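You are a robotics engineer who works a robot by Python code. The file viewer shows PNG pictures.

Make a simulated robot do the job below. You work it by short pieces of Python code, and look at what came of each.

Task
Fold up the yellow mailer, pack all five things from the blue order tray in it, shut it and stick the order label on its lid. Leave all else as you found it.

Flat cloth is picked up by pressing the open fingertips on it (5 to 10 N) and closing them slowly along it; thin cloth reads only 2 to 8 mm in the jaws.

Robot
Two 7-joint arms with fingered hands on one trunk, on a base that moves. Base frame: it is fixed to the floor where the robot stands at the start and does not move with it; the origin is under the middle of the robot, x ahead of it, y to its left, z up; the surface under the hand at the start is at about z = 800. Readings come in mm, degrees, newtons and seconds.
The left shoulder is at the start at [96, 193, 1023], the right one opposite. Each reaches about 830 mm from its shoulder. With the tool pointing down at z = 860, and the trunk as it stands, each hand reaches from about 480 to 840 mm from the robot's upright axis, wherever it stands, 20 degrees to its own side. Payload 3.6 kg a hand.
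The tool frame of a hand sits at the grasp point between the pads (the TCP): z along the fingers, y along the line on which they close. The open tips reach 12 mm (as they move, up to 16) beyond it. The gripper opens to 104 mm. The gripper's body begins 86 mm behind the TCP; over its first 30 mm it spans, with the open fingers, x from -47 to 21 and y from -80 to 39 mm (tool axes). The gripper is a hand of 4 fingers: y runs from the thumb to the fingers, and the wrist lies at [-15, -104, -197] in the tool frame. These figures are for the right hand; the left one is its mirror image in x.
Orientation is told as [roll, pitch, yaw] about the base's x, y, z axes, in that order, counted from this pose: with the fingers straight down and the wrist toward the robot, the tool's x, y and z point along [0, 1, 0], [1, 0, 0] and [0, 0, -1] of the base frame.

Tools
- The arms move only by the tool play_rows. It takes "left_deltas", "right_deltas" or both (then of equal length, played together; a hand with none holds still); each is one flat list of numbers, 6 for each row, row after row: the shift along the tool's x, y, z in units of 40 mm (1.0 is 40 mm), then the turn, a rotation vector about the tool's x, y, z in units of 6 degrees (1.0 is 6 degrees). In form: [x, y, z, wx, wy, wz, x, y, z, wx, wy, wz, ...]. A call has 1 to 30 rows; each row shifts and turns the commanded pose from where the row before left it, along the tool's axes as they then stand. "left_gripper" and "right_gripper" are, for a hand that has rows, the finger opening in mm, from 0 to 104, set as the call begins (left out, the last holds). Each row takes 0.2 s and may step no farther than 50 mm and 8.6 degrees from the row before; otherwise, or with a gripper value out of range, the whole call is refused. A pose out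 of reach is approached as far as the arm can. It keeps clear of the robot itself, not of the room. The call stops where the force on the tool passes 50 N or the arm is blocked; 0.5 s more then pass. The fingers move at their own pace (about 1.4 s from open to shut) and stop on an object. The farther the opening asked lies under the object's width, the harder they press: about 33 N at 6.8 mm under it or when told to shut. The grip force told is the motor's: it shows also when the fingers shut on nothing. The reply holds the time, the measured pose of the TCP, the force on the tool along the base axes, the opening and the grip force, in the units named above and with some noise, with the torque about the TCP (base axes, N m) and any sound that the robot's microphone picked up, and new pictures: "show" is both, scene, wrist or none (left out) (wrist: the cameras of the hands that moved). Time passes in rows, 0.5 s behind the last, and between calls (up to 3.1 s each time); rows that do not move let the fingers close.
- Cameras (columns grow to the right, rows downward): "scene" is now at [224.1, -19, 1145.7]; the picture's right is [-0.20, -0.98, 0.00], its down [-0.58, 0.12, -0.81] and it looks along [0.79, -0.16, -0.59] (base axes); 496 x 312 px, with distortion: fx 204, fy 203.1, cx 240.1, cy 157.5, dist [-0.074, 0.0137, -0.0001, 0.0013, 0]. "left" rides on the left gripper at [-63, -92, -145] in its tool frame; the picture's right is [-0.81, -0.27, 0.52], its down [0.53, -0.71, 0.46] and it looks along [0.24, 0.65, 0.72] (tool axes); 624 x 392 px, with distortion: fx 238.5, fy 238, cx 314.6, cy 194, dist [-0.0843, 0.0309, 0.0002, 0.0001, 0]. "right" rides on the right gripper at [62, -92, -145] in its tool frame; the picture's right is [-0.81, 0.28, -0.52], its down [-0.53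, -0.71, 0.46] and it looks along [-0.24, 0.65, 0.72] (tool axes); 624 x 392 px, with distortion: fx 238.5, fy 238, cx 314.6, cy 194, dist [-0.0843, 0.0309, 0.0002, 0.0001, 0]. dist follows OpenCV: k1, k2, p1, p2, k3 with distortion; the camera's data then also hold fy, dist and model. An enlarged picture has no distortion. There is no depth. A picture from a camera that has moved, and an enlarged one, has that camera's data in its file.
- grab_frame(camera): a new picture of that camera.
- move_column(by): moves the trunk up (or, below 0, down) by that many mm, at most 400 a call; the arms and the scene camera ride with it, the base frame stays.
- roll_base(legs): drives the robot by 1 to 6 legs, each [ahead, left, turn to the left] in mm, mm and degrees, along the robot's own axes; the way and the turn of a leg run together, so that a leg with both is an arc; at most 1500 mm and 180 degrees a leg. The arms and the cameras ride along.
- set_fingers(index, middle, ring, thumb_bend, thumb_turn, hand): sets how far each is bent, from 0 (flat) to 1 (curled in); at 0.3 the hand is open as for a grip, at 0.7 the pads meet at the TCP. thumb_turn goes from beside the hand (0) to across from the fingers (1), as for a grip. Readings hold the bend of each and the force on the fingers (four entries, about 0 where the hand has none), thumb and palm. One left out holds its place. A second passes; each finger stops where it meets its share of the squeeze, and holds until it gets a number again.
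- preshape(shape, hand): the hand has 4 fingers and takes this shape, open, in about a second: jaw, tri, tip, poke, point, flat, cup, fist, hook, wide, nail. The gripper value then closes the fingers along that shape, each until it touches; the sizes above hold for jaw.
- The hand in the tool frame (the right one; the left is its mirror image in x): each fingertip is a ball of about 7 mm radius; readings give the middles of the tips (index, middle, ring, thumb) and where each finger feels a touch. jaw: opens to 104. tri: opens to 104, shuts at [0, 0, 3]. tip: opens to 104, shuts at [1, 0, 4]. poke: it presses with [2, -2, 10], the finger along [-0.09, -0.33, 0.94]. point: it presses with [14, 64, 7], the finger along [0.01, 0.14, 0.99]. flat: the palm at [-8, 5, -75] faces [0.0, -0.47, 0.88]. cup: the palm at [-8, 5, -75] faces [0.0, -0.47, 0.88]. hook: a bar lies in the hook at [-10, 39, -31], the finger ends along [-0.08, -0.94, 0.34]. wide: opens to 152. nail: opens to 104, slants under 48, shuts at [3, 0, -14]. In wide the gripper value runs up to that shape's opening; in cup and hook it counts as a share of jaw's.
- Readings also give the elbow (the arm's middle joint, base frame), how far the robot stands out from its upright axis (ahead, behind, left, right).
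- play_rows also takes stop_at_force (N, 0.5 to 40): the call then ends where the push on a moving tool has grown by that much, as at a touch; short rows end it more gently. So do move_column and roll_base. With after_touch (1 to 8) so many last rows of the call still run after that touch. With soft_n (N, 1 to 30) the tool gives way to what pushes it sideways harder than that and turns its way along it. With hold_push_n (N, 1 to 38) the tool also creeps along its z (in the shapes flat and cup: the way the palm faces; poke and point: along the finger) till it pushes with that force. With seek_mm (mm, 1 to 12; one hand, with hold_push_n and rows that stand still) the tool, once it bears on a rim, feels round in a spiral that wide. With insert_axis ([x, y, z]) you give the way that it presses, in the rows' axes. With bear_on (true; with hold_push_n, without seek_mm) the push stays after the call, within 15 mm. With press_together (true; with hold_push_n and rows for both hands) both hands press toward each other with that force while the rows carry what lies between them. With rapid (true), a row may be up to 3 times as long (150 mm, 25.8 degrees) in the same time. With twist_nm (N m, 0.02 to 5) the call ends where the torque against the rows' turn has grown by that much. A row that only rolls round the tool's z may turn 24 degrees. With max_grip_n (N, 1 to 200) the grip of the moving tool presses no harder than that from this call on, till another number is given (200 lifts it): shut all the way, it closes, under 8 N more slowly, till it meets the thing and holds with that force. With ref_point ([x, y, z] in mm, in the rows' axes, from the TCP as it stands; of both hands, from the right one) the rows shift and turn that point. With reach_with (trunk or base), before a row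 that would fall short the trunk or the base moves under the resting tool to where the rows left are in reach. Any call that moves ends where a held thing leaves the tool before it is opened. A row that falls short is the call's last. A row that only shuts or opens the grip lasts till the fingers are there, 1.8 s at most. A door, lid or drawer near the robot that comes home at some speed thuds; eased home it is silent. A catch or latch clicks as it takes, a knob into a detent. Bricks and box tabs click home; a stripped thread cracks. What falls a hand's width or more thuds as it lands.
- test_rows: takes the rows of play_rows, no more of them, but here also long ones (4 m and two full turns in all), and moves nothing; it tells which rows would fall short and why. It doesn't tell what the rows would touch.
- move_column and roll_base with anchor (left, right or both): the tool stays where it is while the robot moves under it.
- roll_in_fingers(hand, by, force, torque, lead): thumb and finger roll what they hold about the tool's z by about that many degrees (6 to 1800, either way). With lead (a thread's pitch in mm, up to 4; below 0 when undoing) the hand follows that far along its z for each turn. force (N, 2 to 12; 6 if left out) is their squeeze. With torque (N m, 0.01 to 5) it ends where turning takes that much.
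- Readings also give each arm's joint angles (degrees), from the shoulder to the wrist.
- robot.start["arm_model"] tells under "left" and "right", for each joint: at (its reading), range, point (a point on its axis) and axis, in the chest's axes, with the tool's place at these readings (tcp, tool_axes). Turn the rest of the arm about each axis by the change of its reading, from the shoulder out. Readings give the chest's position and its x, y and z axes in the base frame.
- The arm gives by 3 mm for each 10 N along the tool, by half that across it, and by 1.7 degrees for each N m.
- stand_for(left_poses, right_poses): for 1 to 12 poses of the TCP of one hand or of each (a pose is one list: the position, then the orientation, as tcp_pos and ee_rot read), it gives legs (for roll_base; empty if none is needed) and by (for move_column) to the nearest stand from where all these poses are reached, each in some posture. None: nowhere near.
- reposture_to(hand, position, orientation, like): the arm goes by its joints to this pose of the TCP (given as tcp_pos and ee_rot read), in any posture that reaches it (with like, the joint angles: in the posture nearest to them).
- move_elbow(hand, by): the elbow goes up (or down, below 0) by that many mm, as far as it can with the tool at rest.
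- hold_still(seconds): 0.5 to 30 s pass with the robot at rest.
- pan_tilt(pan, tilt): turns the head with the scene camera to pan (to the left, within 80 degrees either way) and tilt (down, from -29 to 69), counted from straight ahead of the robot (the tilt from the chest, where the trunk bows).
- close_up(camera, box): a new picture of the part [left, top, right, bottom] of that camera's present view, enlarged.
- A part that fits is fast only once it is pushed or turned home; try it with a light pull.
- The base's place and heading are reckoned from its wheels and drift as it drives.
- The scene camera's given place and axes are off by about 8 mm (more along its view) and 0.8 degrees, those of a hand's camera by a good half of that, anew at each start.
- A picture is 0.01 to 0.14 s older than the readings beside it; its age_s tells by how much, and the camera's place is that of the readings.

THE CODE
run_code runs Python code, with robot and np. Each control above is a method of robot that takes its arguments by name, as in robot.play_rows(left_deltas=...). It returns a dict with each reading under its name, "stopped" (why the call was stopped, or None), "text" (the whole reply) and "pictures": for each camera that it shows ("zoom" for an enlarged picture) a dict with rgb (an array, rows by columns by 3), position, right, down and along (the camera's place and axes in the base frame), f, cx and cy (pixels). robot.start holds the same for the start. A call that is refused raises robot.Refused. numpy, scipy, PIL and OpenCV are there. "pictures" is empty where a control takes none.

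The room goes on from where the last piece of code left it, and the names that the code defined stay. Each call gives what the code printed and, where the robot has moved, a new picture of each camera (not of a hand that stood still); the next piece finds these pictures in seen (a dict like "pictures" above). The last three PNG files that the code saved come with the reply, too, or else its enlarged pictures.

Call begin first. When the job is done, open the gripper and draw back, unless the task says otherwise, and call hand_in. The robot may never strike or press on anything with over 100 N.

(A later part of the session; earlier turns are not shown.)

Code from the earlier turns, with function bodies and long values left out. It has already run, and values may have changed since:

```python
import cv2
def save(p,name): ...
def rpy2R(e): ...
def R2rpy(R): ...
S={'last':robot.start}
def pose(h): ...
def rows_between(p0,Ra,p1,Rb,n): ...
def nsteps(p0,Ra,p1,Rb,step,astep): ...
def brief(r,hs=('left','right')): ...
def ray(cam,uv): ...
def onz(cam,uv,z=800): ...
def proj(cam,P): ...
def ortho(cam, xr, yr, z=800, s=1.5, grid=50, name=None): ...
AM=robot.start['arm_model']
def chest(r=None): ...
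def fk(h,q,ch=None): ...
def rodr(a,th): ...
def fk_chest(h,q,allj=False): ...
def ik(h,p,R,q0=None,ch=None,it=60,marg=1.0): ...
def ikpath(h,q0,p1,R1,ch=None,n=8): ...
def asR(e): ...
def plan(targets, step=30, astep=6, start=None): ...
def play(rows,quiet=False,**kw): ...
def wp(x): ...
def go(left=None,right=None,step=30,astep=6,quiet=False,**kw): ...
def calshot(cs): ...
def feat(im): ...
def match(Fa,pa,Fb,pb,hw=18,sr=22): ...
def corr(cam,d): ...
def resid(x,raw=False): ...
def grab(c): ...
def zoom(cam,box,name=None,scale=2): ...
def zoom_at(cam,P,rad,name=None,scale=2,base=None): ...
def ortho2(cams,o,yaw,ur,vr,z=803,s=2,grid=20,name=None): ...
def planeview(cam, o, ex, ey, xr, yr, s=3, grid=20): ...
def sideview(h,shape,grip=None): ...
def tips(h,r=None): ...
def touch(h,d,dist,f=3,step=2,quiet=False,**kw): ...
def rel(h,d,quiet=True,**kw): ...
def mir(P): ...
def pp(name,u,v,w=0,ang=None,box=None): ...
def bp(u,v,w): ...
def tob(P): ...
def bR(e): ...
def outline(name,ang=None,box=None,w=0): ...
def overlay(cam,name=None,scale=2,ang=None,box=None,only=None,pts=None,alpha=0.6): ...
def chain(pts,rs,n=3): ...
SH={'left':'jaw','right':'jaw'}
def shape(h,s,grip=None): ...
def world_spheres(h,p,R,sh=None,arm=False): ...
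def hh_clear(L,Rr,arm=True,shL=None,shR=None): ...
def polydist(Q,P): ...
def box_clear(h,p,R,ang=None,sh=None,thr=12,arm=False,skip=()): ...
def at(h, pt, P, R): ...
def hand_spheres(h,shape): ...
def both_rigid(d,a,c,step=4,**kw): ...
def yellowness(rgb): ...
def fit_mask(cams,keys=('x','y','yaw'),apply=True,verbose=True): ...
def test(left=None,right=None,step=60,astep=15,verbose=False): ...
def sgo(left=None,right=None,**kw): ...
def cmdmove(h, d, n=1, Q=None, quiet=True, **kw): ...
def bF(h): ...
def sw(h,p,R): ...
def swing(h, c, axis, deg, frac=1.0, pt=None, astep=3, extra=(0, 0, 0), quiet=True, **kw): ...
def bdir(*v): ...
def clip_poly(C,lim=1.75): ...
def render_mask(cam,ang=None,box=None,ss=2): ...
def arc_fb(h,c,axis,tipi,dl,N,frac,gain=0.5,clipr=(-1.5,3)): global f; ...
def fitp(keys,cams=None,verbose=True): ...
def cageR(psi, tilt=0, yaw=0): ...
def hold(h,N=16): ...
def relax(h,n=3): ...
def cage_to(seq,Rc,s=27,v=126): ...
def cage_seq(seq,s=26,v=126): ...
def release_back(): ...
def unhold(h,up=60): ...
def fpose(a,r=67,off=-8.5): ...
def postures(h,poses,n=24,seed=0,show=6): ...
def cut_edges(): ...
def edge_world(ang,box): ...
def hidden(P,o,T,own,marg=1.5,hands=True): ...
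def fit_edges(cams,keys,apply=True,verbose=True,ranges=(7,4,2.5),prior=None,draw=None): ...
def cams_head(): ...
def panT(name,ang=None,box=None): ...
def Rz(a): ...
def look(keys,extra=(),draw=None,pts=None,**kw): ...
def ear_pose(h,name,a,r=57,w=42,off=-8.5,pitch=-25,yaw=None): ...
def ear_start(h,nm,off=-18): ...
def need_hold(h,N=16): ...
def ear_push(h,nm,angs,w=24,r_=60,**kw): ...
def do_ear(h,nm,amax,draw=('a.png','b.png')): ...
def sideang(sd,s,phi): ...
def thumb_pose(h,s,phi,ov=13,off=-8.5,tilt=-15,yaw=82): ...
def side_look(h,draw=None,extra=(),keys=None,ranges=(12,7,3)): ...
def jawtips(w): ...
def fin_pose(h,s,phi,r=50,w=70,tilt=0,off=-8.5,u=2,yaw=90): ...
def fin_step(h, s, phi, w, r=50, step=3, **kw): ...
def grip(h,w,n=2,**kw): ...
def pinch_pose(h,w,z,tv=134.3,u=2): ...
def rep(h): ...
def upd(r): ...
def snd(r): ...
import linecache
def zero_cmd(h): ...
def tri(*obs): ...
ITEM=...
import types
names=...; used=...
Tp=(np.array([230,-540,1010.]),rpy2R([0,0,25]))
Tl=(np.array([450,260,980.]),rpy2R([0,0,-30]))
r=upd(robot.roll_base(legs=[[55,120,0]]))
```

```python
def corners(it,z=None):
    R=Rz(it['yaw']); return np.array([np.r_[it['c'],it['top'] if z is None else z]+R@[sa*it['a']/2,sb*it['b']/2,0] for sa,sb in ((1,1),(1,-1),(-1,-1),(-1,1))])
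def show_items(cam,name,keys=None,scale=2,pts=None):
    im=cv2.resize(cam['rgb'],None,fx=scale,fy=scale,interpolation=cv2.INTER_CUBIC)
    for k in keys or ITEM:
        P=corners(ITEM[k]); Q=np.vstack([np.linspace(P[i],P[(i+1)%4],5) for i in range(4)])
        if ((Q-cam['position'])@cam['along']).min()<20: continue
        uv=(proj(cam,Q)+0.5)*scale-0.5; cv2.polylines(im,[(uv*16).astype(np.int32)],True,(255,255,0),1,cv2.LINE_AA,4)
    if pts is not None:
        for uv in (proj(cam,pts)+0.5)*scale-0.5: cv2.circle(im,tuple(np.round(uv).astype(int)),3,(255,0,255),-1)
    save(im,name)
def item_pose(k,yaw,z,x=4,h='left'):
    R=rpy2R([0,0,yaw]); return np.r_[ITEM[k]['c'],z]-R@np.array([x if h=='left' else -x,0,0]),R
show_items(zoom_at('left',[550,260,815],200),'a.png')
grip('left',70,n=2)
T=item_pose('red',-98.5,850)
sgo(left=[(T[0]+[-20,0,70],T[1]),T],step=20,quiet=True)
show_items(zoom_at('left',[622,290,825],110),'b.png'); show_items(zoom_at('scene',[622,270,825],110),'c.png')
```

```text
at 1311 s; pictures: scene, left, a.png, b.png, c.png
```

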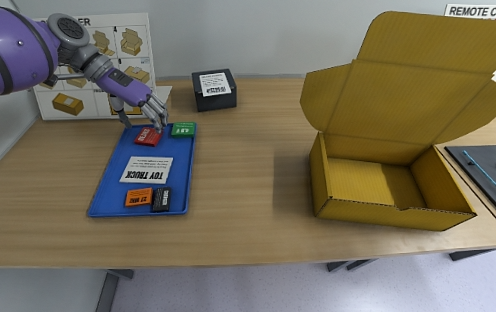

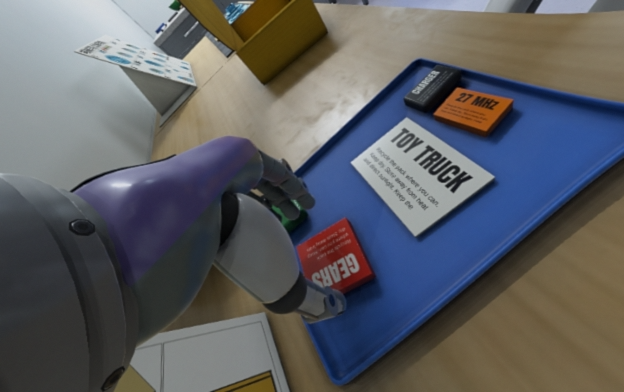

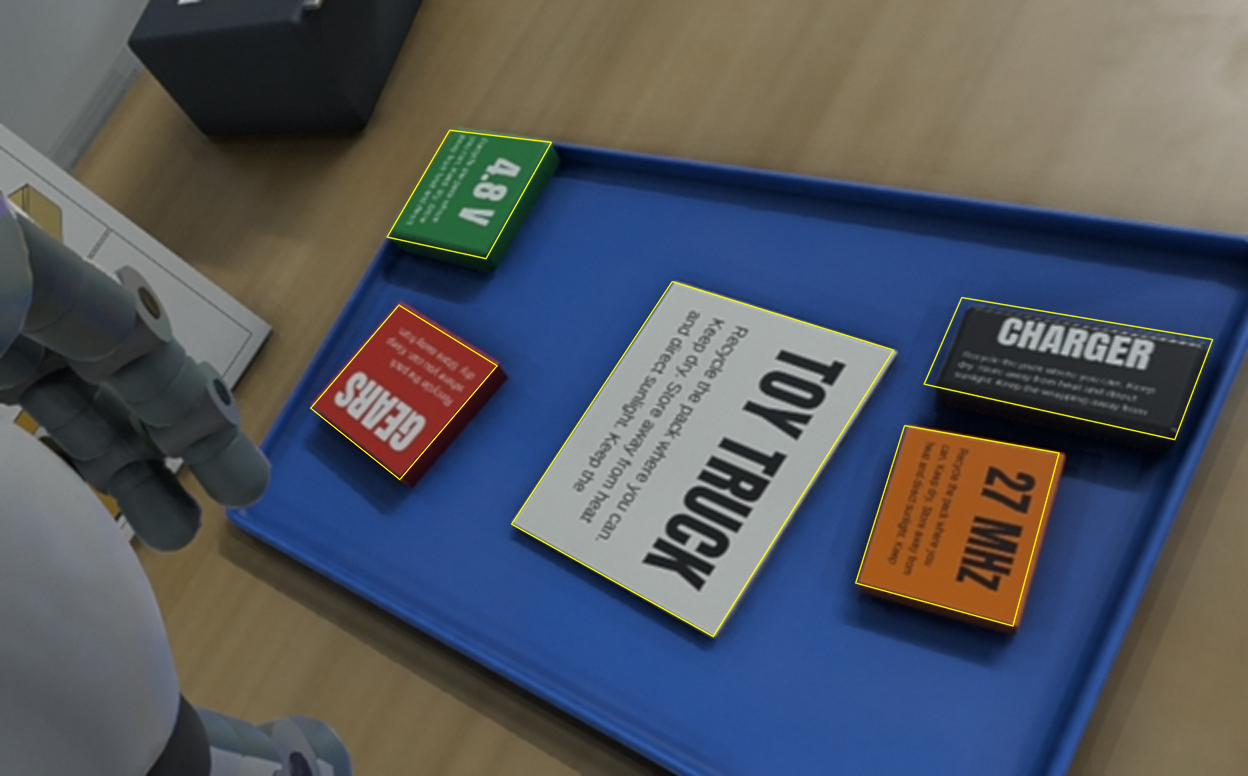

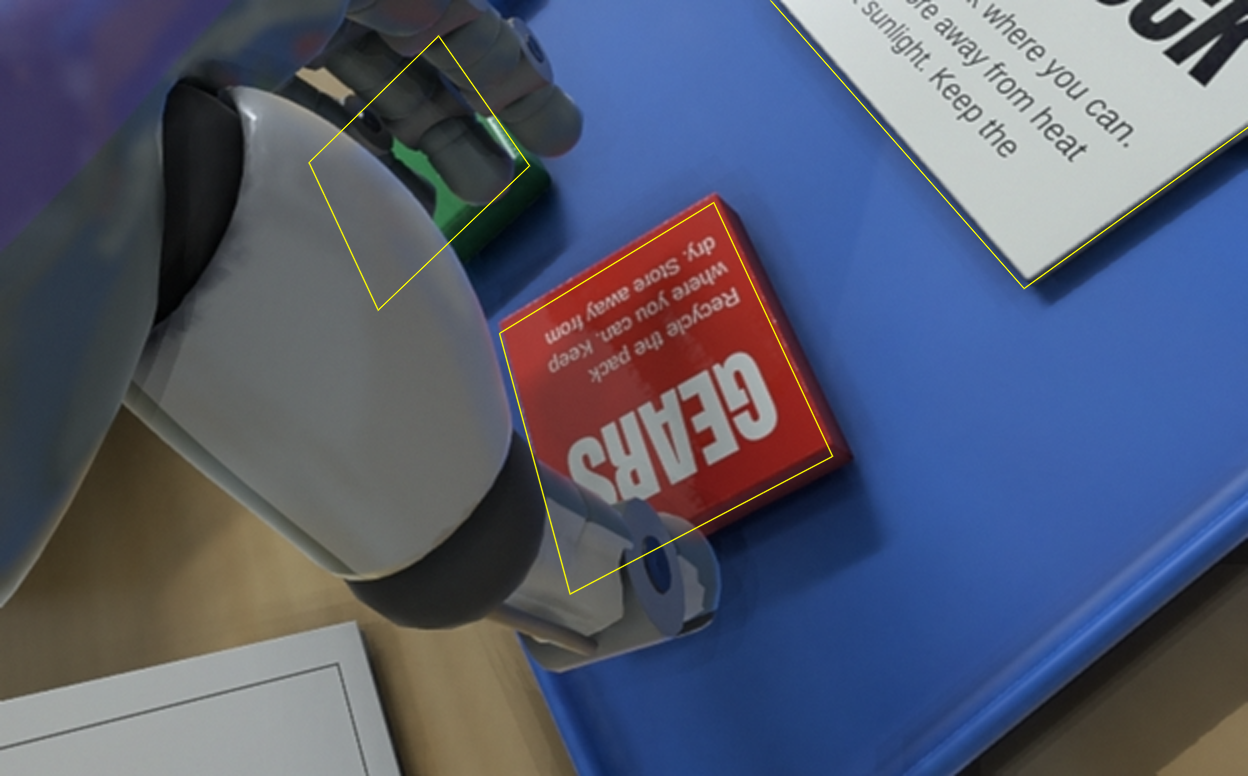

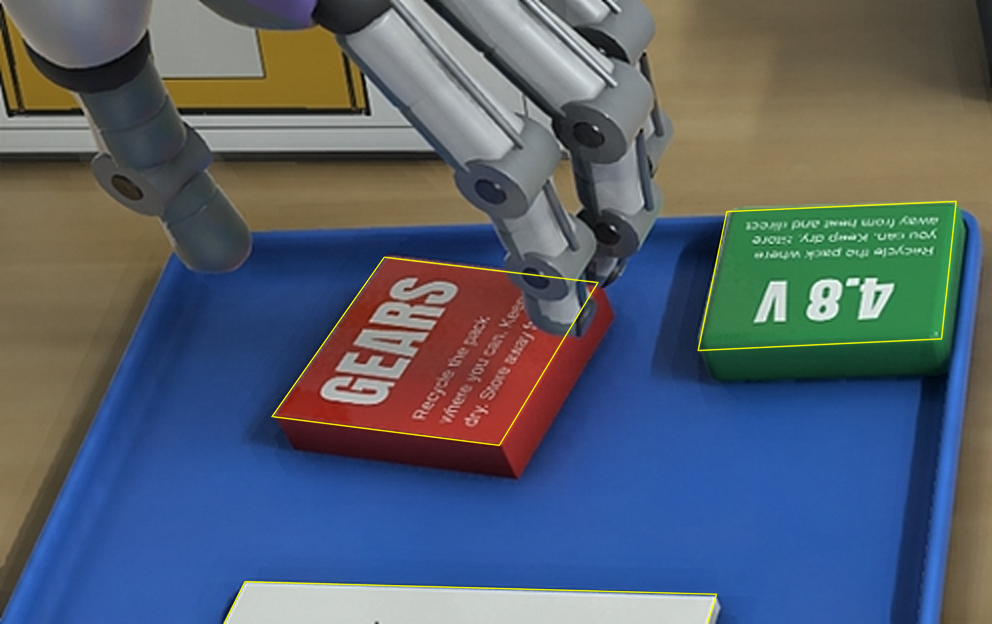

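```python
def pick(h,zup=0.8,N=12,lift=40):
    p,R=pose(h); sgo(**{h:(np.r_[p[:2],824.],R)},step=8,quiet=True,stop_at_force=4)
    touch(h,[0,0,-1],14,f=2.5,step=1,quiet=True); print('touch z',pose(h)[0],tips(h)[:,2])
    cmdmove(h,[0,0,zup])
    r=grip(h,0,n=8,max_grip_n=N); print('w',r[h+'_grip_width'],'g',r[h+'_grasp_force'],r[h+'_finger forces'],r[h+'_force']); SH[h]=float(r[h+'_grip_width']) if not isinstance(SH[h],str) else SH[h]
    r=cmdmove(h,[0,0,lift],n=int(lift/6)); r=upd(robot.hold_still(seconds=0.5)); print('lifted w',r[h+'_grip_width'],r[h+'_finger forces'],r[h+'_mean force'])
ITEM['red']['c']=[621.5,289]
sgo(left=item_pose('red',-98.5,835),quiet=True)
pick('left')
zoom_at('scene',pose('left')[0],100,'a.png');
```

```text
NOTE ["stopped in row 11 (left hand): the force on the tool changed by as much as was asked; the commanded pose now lies on the row's line, as far along as the tool got"]
touch z [617.3 290.7 816.4] [811.9 812.  816.1 812.7]
w 49.6 g 12.5 [6.3, 3.7, 1.9, 0.1, 11.9, 0.0] [0.3, -0.5, -0.6]
lifted w 49.6 [6.3, 3.8, 2.0, 0.1, 12.0, 0.0] [0.09, -0.34, -0.55]
at 1321 s; pictures: scene, left, a.png
```

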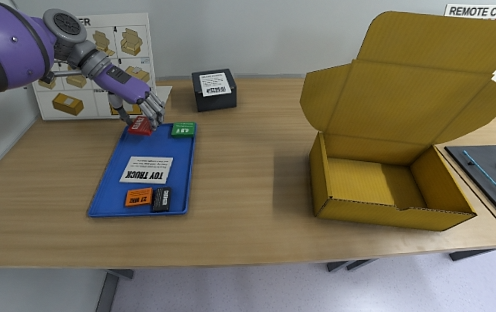

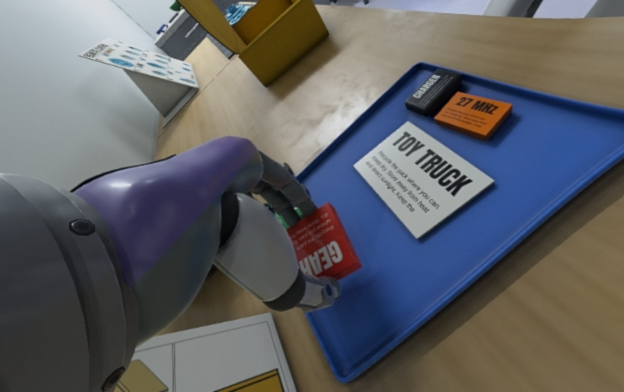

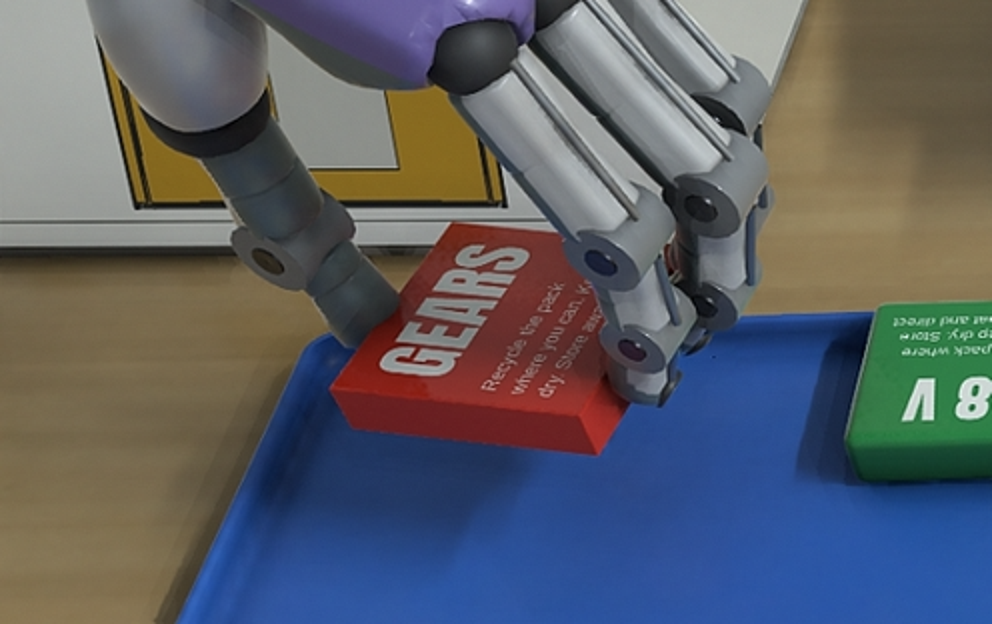

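```python
def to_box(dx=-40,dy=-200,yaw=-80):
    p,R=pose('left'); x,y,hd=S['last']['robot x, y, heading']
    sgo(left=[(np.r_[p[:2],930],R),(np.array([x+415,y+170,965.]),rpy2R([0,0,yaw]))],step=20,quiet=True)
    r=upd(robot.roll_base(legs=[[dx,dy,0]])); print(r['robot x, y, heading'],r['stopped'],r['left_grip_width'])
    look(('x','y','yaw','front','back','lid'),('left',),ranges=(8,5,3),draw=[None,None,None])
def drop_pose(u,v,w,yaw=-80,x=4):
    R=bR([0,0,yaw]); return bp(u,v,w)-R@np.array([x,0,0]),R
to_box()
T=drop_pose(36,-56,16,-82); W=[(T[0]+bdir(-30,40,135),T[1]),(T[0]+bdir(-8,5,85),T[1]),(T[0]+[0,0,12],T[1])]
print([(sw('left',*w),box_clear('left',*w,sh=66.,thr=14,arm=True),hh_clear(w,pose('right'))) for w in W+[T]],test(left=W))
```

```text
[8.6, -158.2, 0.7] None 49.8
x 472.0(0.5)  y -234.9(0.3)  yaw -7.8(0.1)  front 90.3(0.4)  back 89.8(1.3)  lid -2.7(1.6) | n 106 inl 0.88
left hand would fall short: row 4, 5, 6, 7, 8, 9 (row 4: joint 2 at its end (1 is at the shoulder); short by 9.0 mm and 0.0 degrees; another posture of the arm reaches the last pose; with reach_with the robot looks for a place from which the rows are in reach)
left 
[(439, [], (353.9, 'middle', 'middle')), (466, [], (337.1, 'index', 'middle')), (478, [('back', 'ring', 4), ('back', 'ringtip', 6), ('lid', 'ring', 4), ('lid', 'palm', 3), ('lid', 'wrist', 6), ('tuck', 'wrist', 8), ('earBR', 'middle', 4), ('earBR', 'middletip', 13), ('sideR', 'middle', 7), ('stripR', 'middle', 7), ('innerR', 'index', 13), ('innerR', 'middle', 2), ('innerR', 'middletip', 11), ('innerR', 'ring', 14)], (353.6, 'index', 'index')), (480, [('base', 'indextip', 3), ('base', 'middletip', 2), ('base', 'ringtip', 6), ('base', 'thumbtip', 4), ('back', 'ring', 4), ('back', 'ringtip', 6), ('back', 'palm', 12), ('lid', 'ring',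 4), ('lid', 'palm', 2), ('lid', 'wrist', 5), ('tuck', 'wrist', 12), ('earBR', 'middle', 4), ('earBR', 'middletip', 13), ('sideR', 'middle', 7), ('stripR', 'middle', 10), ('innerR', 'index', 13), ('innerR', 'middle', 2), ('innerR', 'middletip', 11), ('innerR', 'ring', 14), ('table', 'middletip', 4)], (357.2, 'index', 'indextip'))] False
at 1326 s; pictures: scene, right, left, 1670_zoom.png, 1671_zoom.png
```

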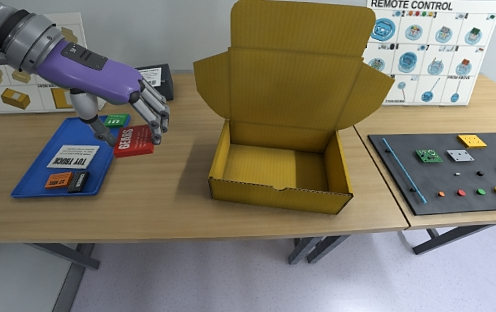

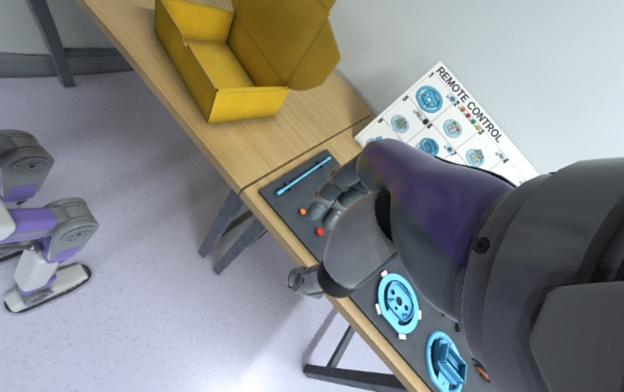

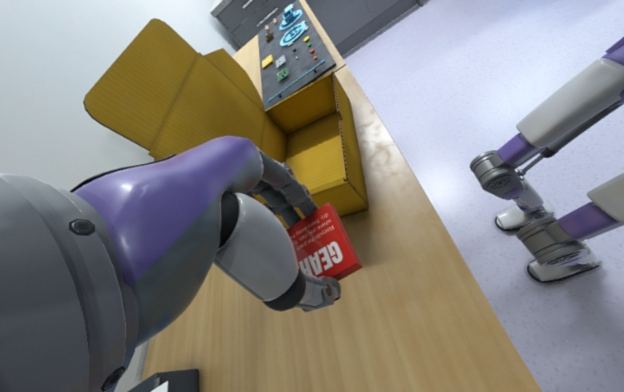

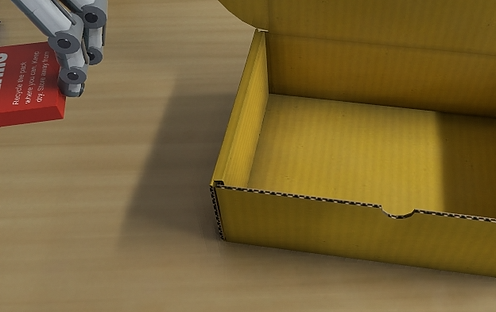

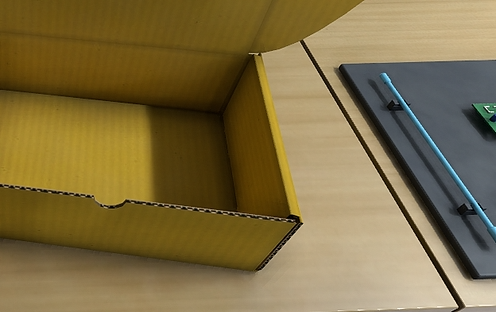

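```python
print(S['last']['left_joint angles'],S['last']['left_elbow'],AM['left']['range'])
p,R=pose('left'); sgo(left=(p+[-15,90,10],R),step=20,quiet=True)
r=upd(robot.roll_base(legs=[[0,-120,-4]])); print(r['robot x, y, heading'],r['stopped'],r['left_grip_width'])
look(('x','y','yaw','front','back','lid'),('left',),ranges=(8,5,3))
def way_in(T): return [(T[0]+bdir(-30,40,140),T[1]),(T[0]+bdir(-8,5,88),T[1]),(T[0]+[0,0,12],T[1])]
for u,v,yaw in [(28,-48,-82),(28,-50,-76)]:
    T=drop_pose(u,v,16,yaw); W=way_in(T)
    print([(sw('left',*w),box_clear('left',*w,sh=64.,thr=14,arm=True,skip=('base','earBR'))) for w in W],test(left=W))
```

```text
[-21.8, 112.1, 65.5, 121.1, 125.1, -59.1, -36.0] [214.5, 312.6, 1151.4] [[-66.0, 170.0], [-23.0, 147.0], [-147.0, 147.0], [2.0, 144.0], [-164.0, 164.0], [-115.0, 115.0], [-172.0, 172.0]]
[5.4, -279.2, -3.3] None 49.6
x 472.2(0.5)  y -235.3(0.3)  yaw -7.7(0.1)  front 90.1(0.3)  back 92.1(1.0)  lid -5.5(1.3) | n 108 inl 0.95
[(385, []), (402, []), (414, [('back', 'ring', 9), ('back', 'ringtip', 13), ('lid', 'ring', 9), ('lid', 'palm', 8), ('lid', 'wrist', 12), ('tuck', 'wrist', 14), ('stripR', 'middle', 14), ('innerR', 'middle', 11)])] True
[(375, []), (392, []), (404, [('back', 'ring', 5), ('back', 'ringtip', 9), ('lid', 'ring', 5), ('lid', 'palm', 6), ('stripR', 'middle', 13), ('innerR', 'middle', 10)])] True
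at 1329 s; pictures: scene, right, left, 1679_zoom.png, 1680_zoom.png
```

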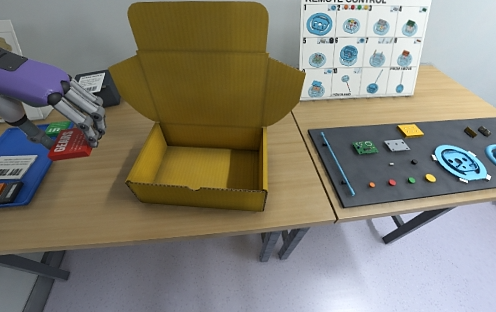

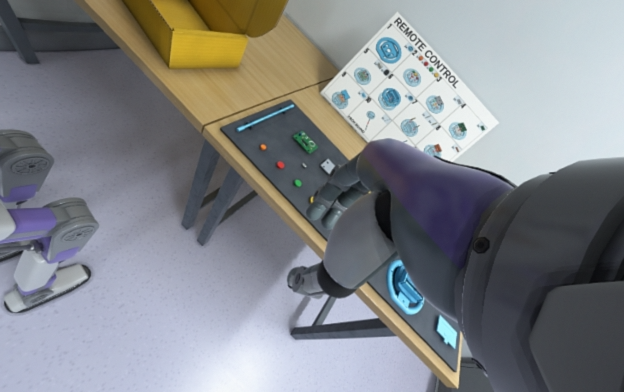

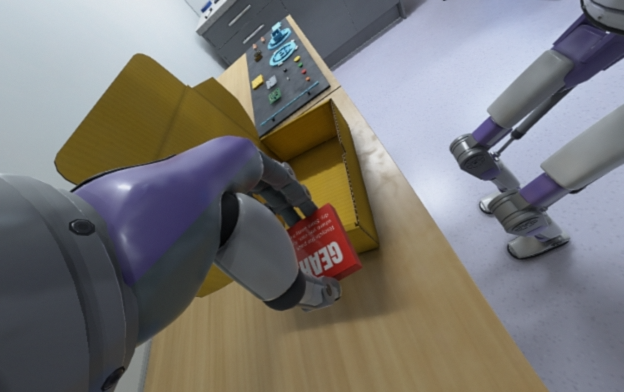

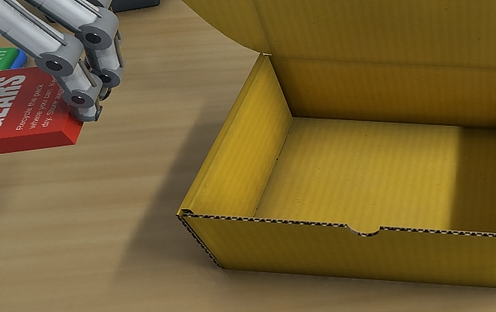

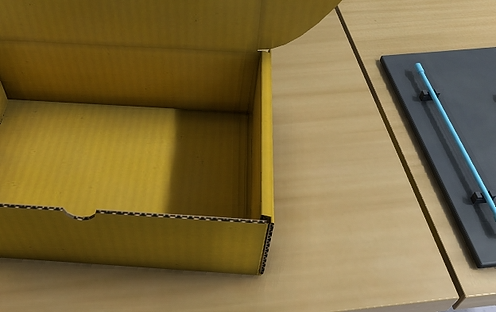

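```python
def place(u,v,yaw,wopen,x=4,floor=0):
    T=drop_pose(u,v,16+floor,yaw,x); W=way_in(T)
    cl=[box_clear('left',*w,sh=float(wopen),thr=5,arm=True,skip=('base','earBR','earFR','earBL','earFL')) for w in W]; assert not any(cl),cl
    sgo(left=W[:2],step=18,quiet=True); r=sgo(left=W[2],step=8,quiet=True,stop_at_force=4); assert not r['stopped']
    touch('left',[0,0,-1],18,f=2,step=1,quiet=True); print('down at',tob(pose('left')[0]))
    cmdmove('left',[0,0,0.6]); grip('left',wopen,n=4,max_grip_n=200)
    sgo(left=[(W[2][0],T[1]),W[1],(W[0][0]+[0,0,15],T[1])],step=12,quiet=True)
place(28,-48,-84,64)
zoom_at('scene',bp(0,0,20),170,'a.png');
```

```text
NOTE ["stopped in row 15 (left hand): the force on the tool changed by as much as was asked; the commanded pose now lies on the row's line, as far along as the tool got"]
down at [ 22.6 -48.1  15.9]
at 1346 s; pictures: scene, left, a.png
```

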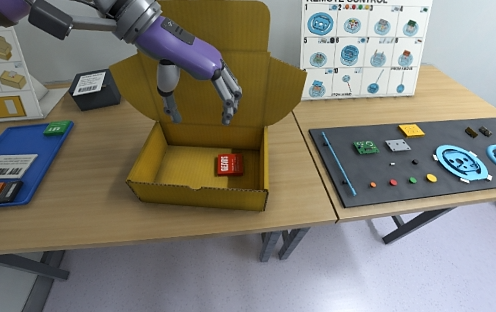

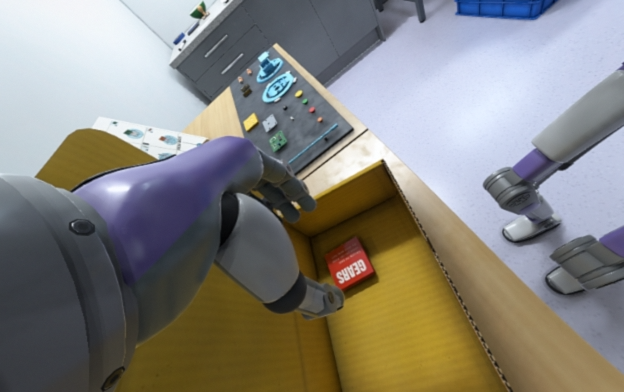

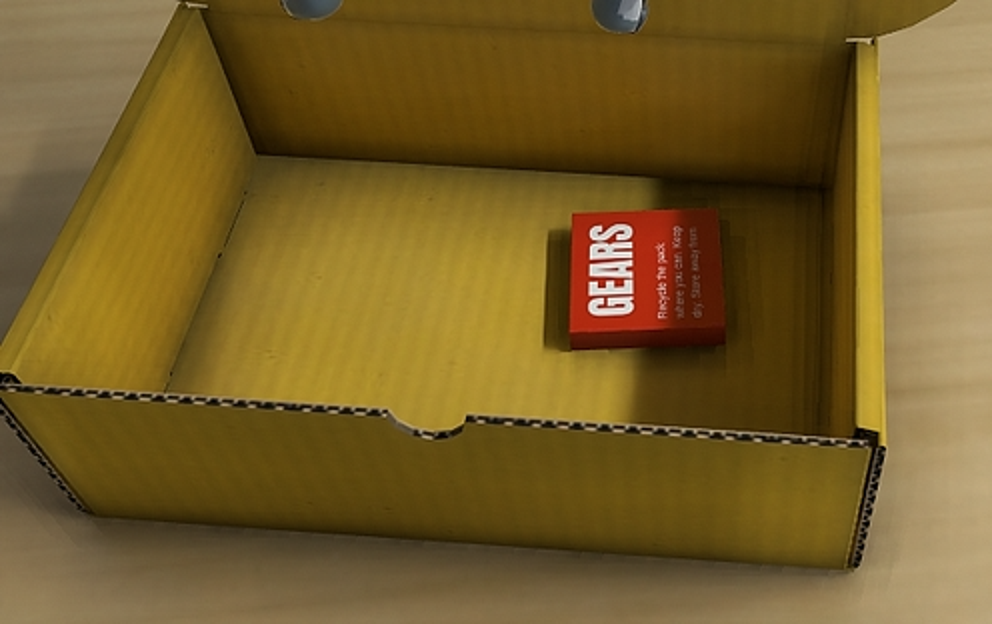

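```python
def drive_to(x,y,hd=0.):
    X,Y,H=S['last']['robot x, y, heading']; d=Rz(H).T@np.array([x-X,y-Y,0])
    r=upd(robot.roll_base(legs=[[float(d[0]),float(d[1]),float(hd-H)]])); print('at',r['robot x, y, heading'],r['stopped']); return r
def carry_pose(yaw=-70):
    X,Y,H=S['last']['robot x, y, heading']; return np.array([X,Y,0])+Rz(H)@[400,270,975.],rpy2R([0,0,H+yaw])
def leave_box():
    p,R=pose('left'); sgo(left=[(np.r_[p[:2]+bdir(-10,60,0)[:2],975],R),carry_pose()],step=22,quiet=True)
leave_box(); del ITEM['red']
drive_to(-25,-60,0)
T=item_pose('orange',11,850,x=3); print(sw('left',*T))
grip('left',43,n=2)
sgo(left=[(T[0]+[10,0,80],T[1]),T],step=20,quiet=True)
show_items(zoom_at('left',[450,240,825],110),'a.png'); upd(robot.pan_tilt(pan=35,tilt=50)); show_items(zoom_at('scene',[450,240,825],110),'b.png')
```

```text
at [-31.7, -64.2, 0.2] None
310
at 1357 s; pictures: scene, right, left, a.png, b.png
```

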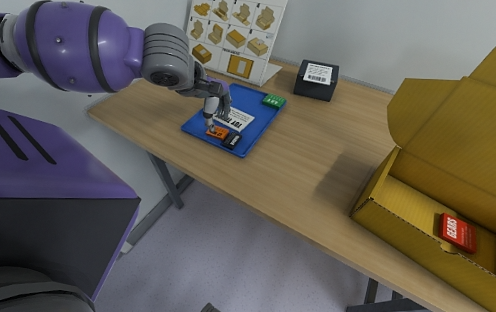

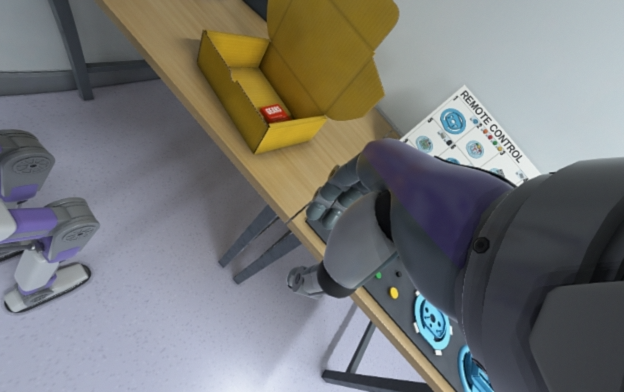

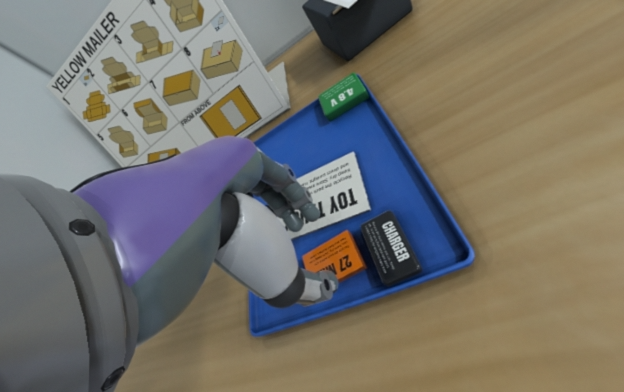

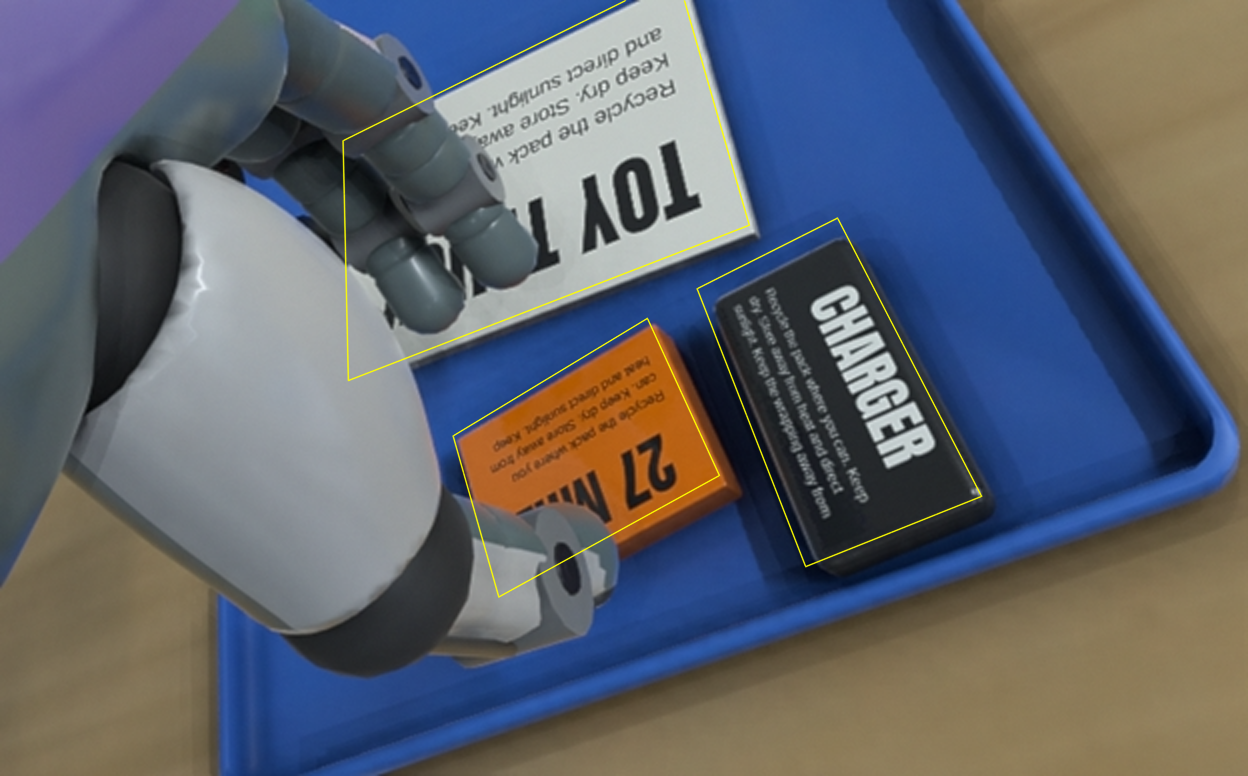

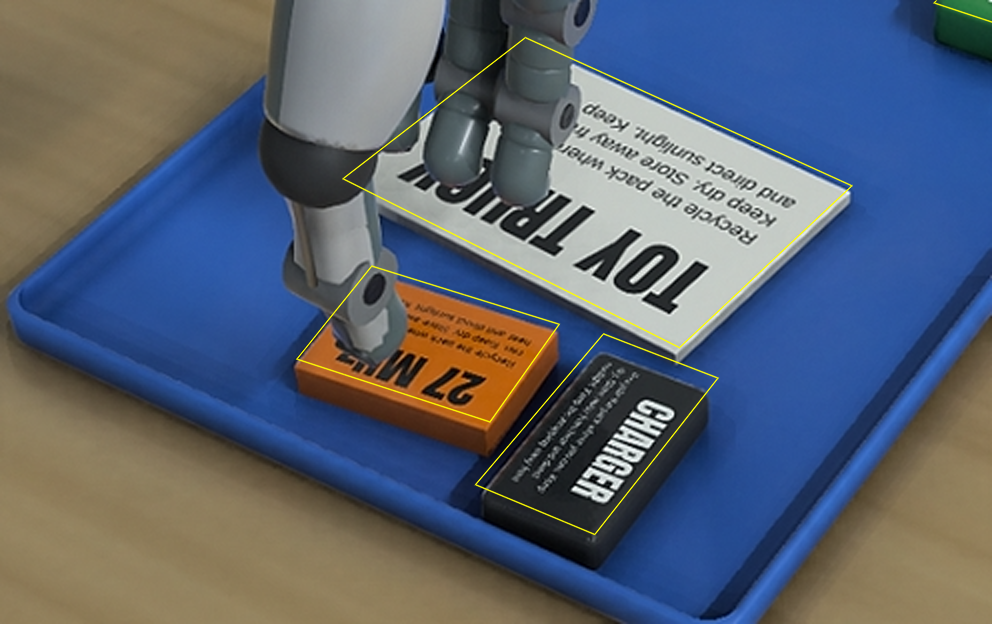

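```python
for k in ITEM: ITEM[k]['c']=list(np.array(ITEM[k]['c'])+[-1.6,-1.4])
ITEM['black'].update(c=[437.3,203.6],a=54,top=815)
sgo(left=item_pose('orange',11,833,x=3),quiet=True)
pick('left',zup=0.5)
zoom_at('scene',pose('left')[0],100,'a.png');
```

```text
NOTE ["stopped in row 11 (left hand): the force on the tool changed by as much as was asked; the commanded pose now lies on the row's line, as far along as the tool got"]
touch z [442.7 253.5 816.6] [812.  812.1 815.7 813.3]
w 30.5 g 11.7 [5.9, 3.8, 1.0, 0.0, 11.0, 0.0] [0.4, 0.4, 0.5]
lifted w 30.7 [6.0, 4.4, 1.0, 0.0, 10.9, 0.1] [-0.36, 0.05, -0.23]
at 1366 s; pictures: scene, left, a.png
```

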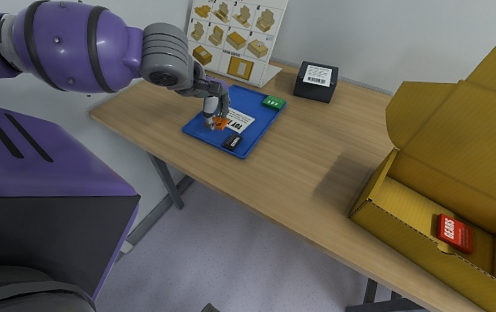

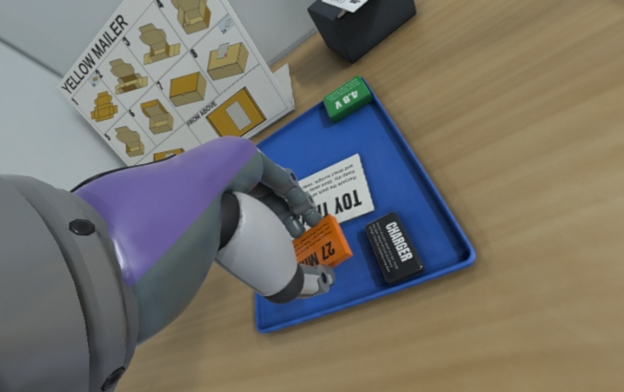

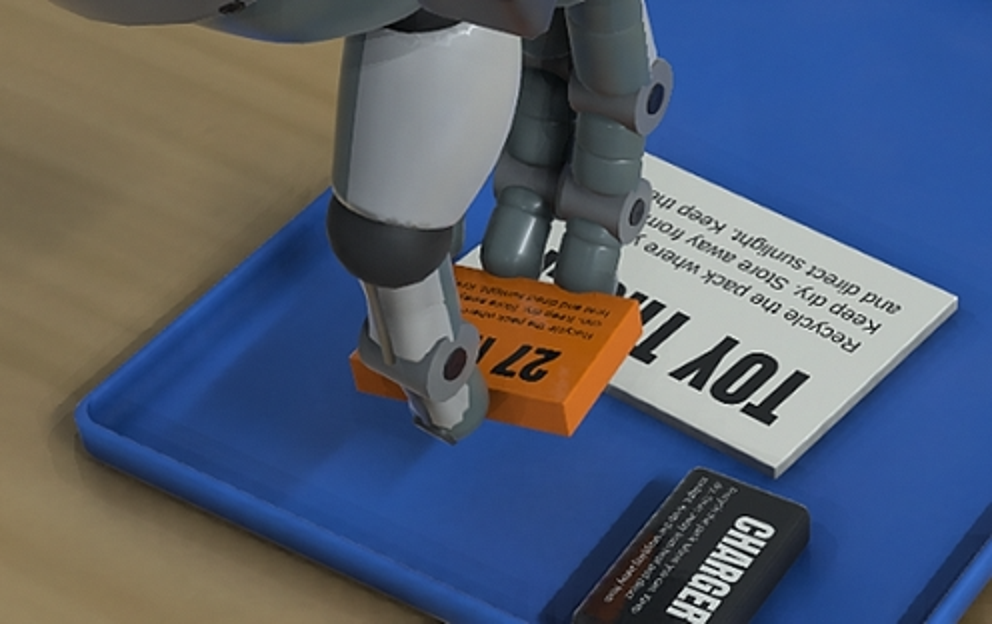

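```python
def to_box():
    p,R=pose('left'); sgo(left=[(np.r_[p[:2],930],R),carry_pose()],step=20,quiet=True)
    r=drive_to(0,-275,-3.5); print('w',r['left_grip_width']); upd(robot.pan_tilt(pan=0,tilt=50))
    look(('x','y','yaw','front','back','lid'),('left',),ranges=(8,5,3))
del ITEM['orange']
to_box()
place(-26,28,-86,44,x=3)
zoom_at('scene',bp(0,0,20),170,'a.png')
leave_box(); drive_to(-10,-50,0); upd(robot.pan_tilt(pan=35,tilt=50))
T=item_pose('black',-84,850,x=10); print(sw('left',*T))
sgo(left=[(T[0]+[0,0,80],T[1]),T],step=20,quiet=True)
show_items(zoom_at('left',[450,210,825],110),'b.png'); show_items(zoom_at('scene',[450,220,825],110),'c.png')
```

```text
at [0.1, -273.6, -3.3] None
w 30.3
x 471.7(0.4)  y -238.1(0.3)  yaw -7.7(0.1)  front 90.6(0.3)  back 89.8(1.2)  lid -2.9(1.5) | n 108 inl 0.94
NOTE ["stopped in row 11 (left hand): the force on the tool changed by as much as was asked; the commanded pose now lies on the row's line, as far along as the tool got"]
down at [-28.8  27.5  18. ]
at [-19.7, -53.1, 0.2] None
405
at 1397 s; pictures: scene, right, left, a.png, b.png, c.png
```

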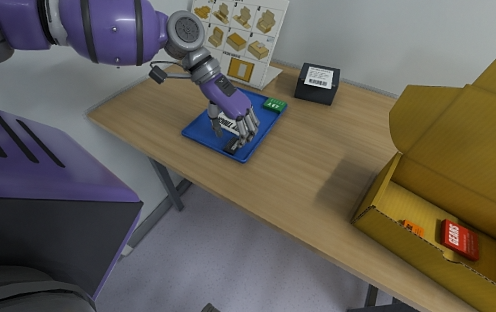

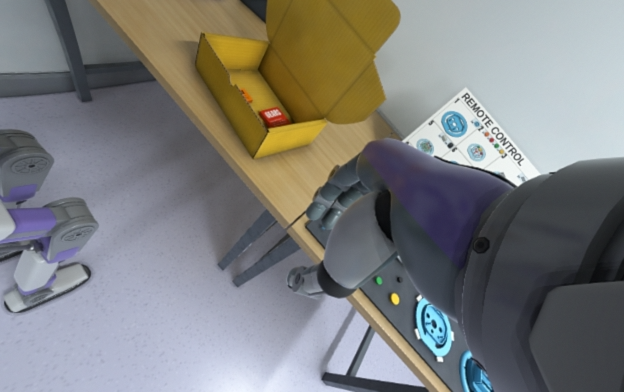

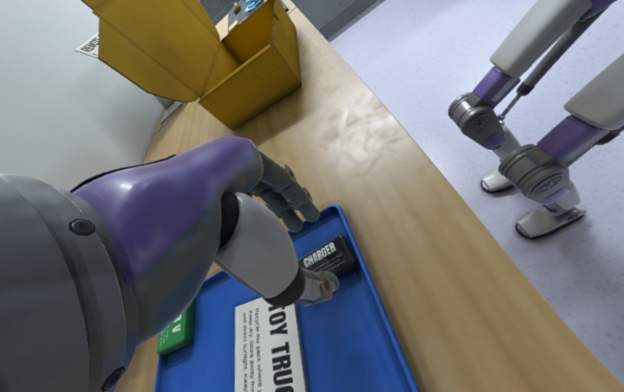

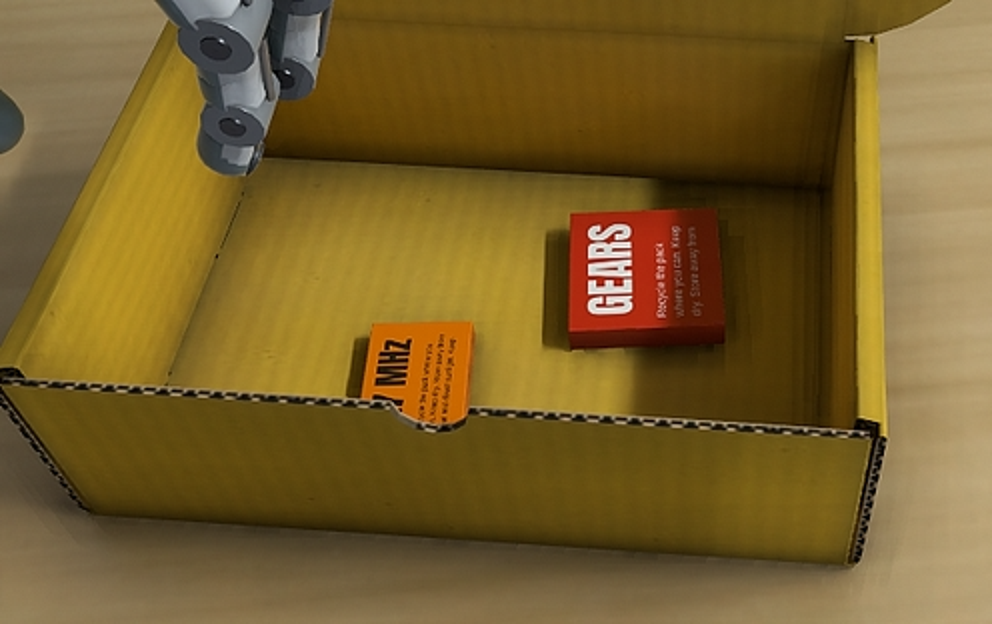

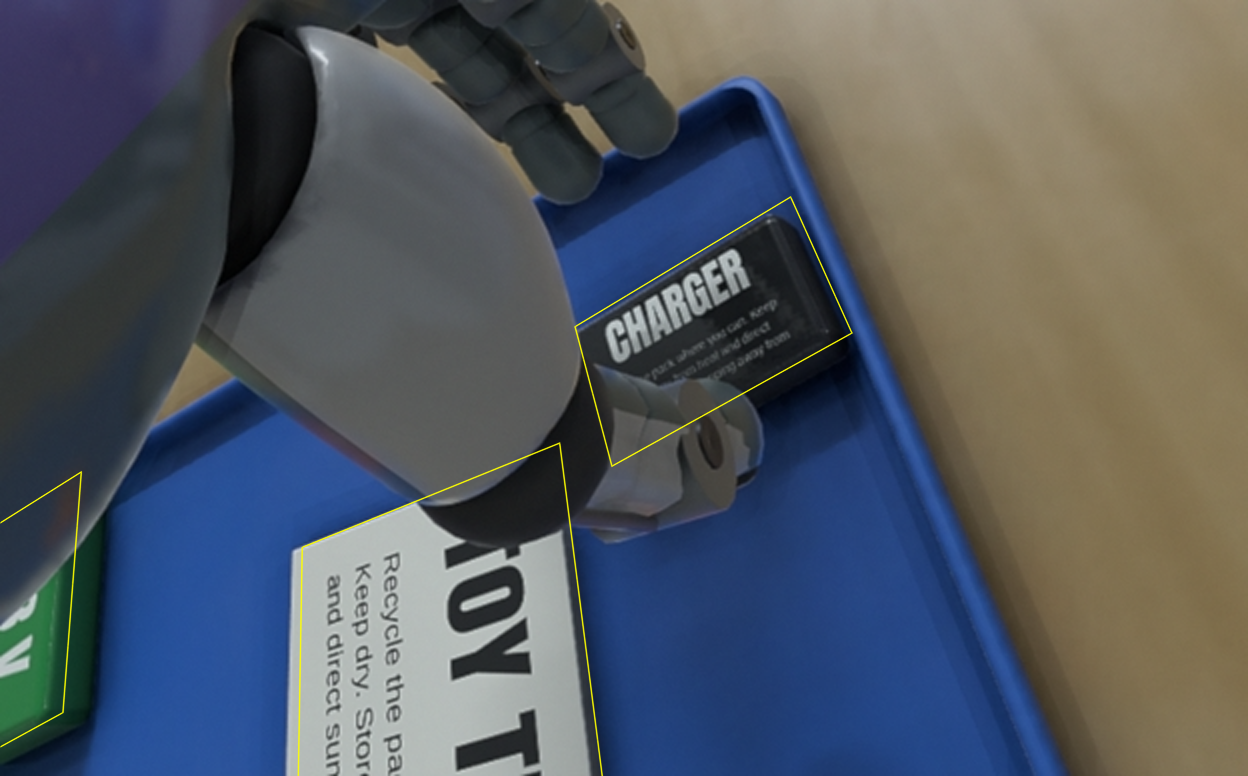

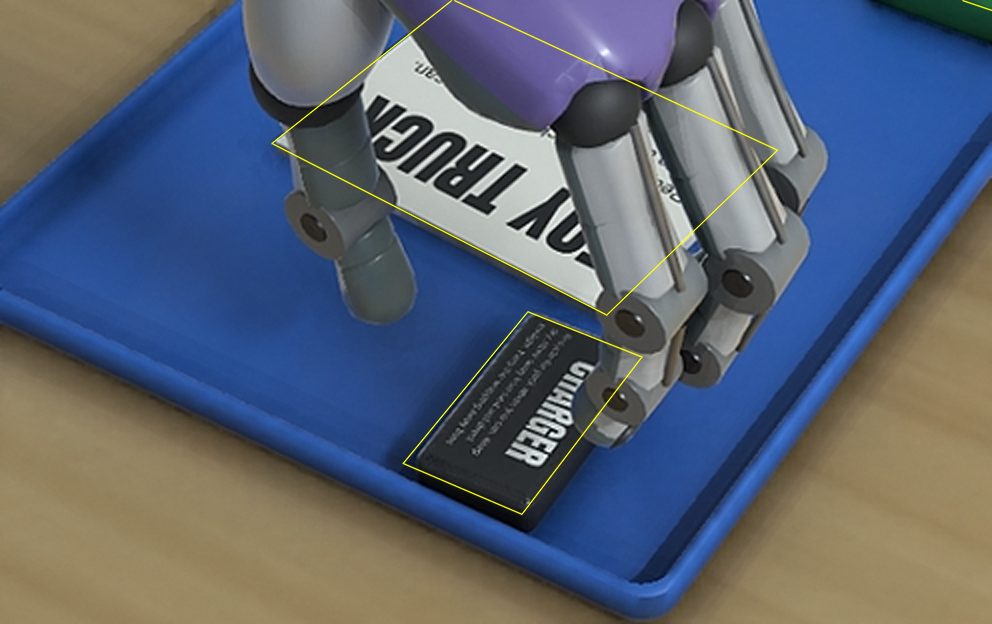

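```python
for k in ITEM: ITEM[k]['c']=list(np.array(ITEM[k]['c'])+[2,0.3])
grip('left',41,n=2)
sgo(left=item_pose('black',-84,833,x=9),quiet=True)
pick('left',zup=0.5)
zoom_at('scene',pose('left')[0],100,'a.png')
assert S['last']['left_grip_width']>20
del ITEM['black']
to_box()
place(-29,-45,-86,40,x=9)
zoom_at('scene',bp(0,0,20),170,'b.png'); zoom_at('left',bp(0,0,10),150,'c.png');
```

```text
NOTE ["stopped in row 11 (left hand): the force on the tool changed by as much as was asked; the commanded pose now lies on the row's line, as far along as the tool got"]
touch z [432.1 201.9 815.9] [812.2 812.3 816.3 812.8]
w 21.7 g 11.3 [9.9, 2.6, 1.8, 0.1, 12.9, 0.0] [-0.4, 0.3, 1.0]
lifted w 21.3 [8.3, 2.6, 2.0, 0.0, 12.7, 0.0] [0.34, 0.03, 0.39]
at [-9.3, -272.6, -4.2] None
w 21.1
x 473.1(0.4)  y -236.8(0.3)  yaw -7.7(0.1)  front 90.6(0.3)  back 89.7(1.2)  lid -3.1(1.5) | n 107 inl 0.95
NOTE ["stopped in row 13 (left hand): the force on the tool changed by as much as was asked; the commanded pose now lies on the row's line, as far along as the tool got"]
down at [-38.  -43.9  15.8]
at 1428 s; pictures: scene, right, left, a.png, b.png, c.png
```

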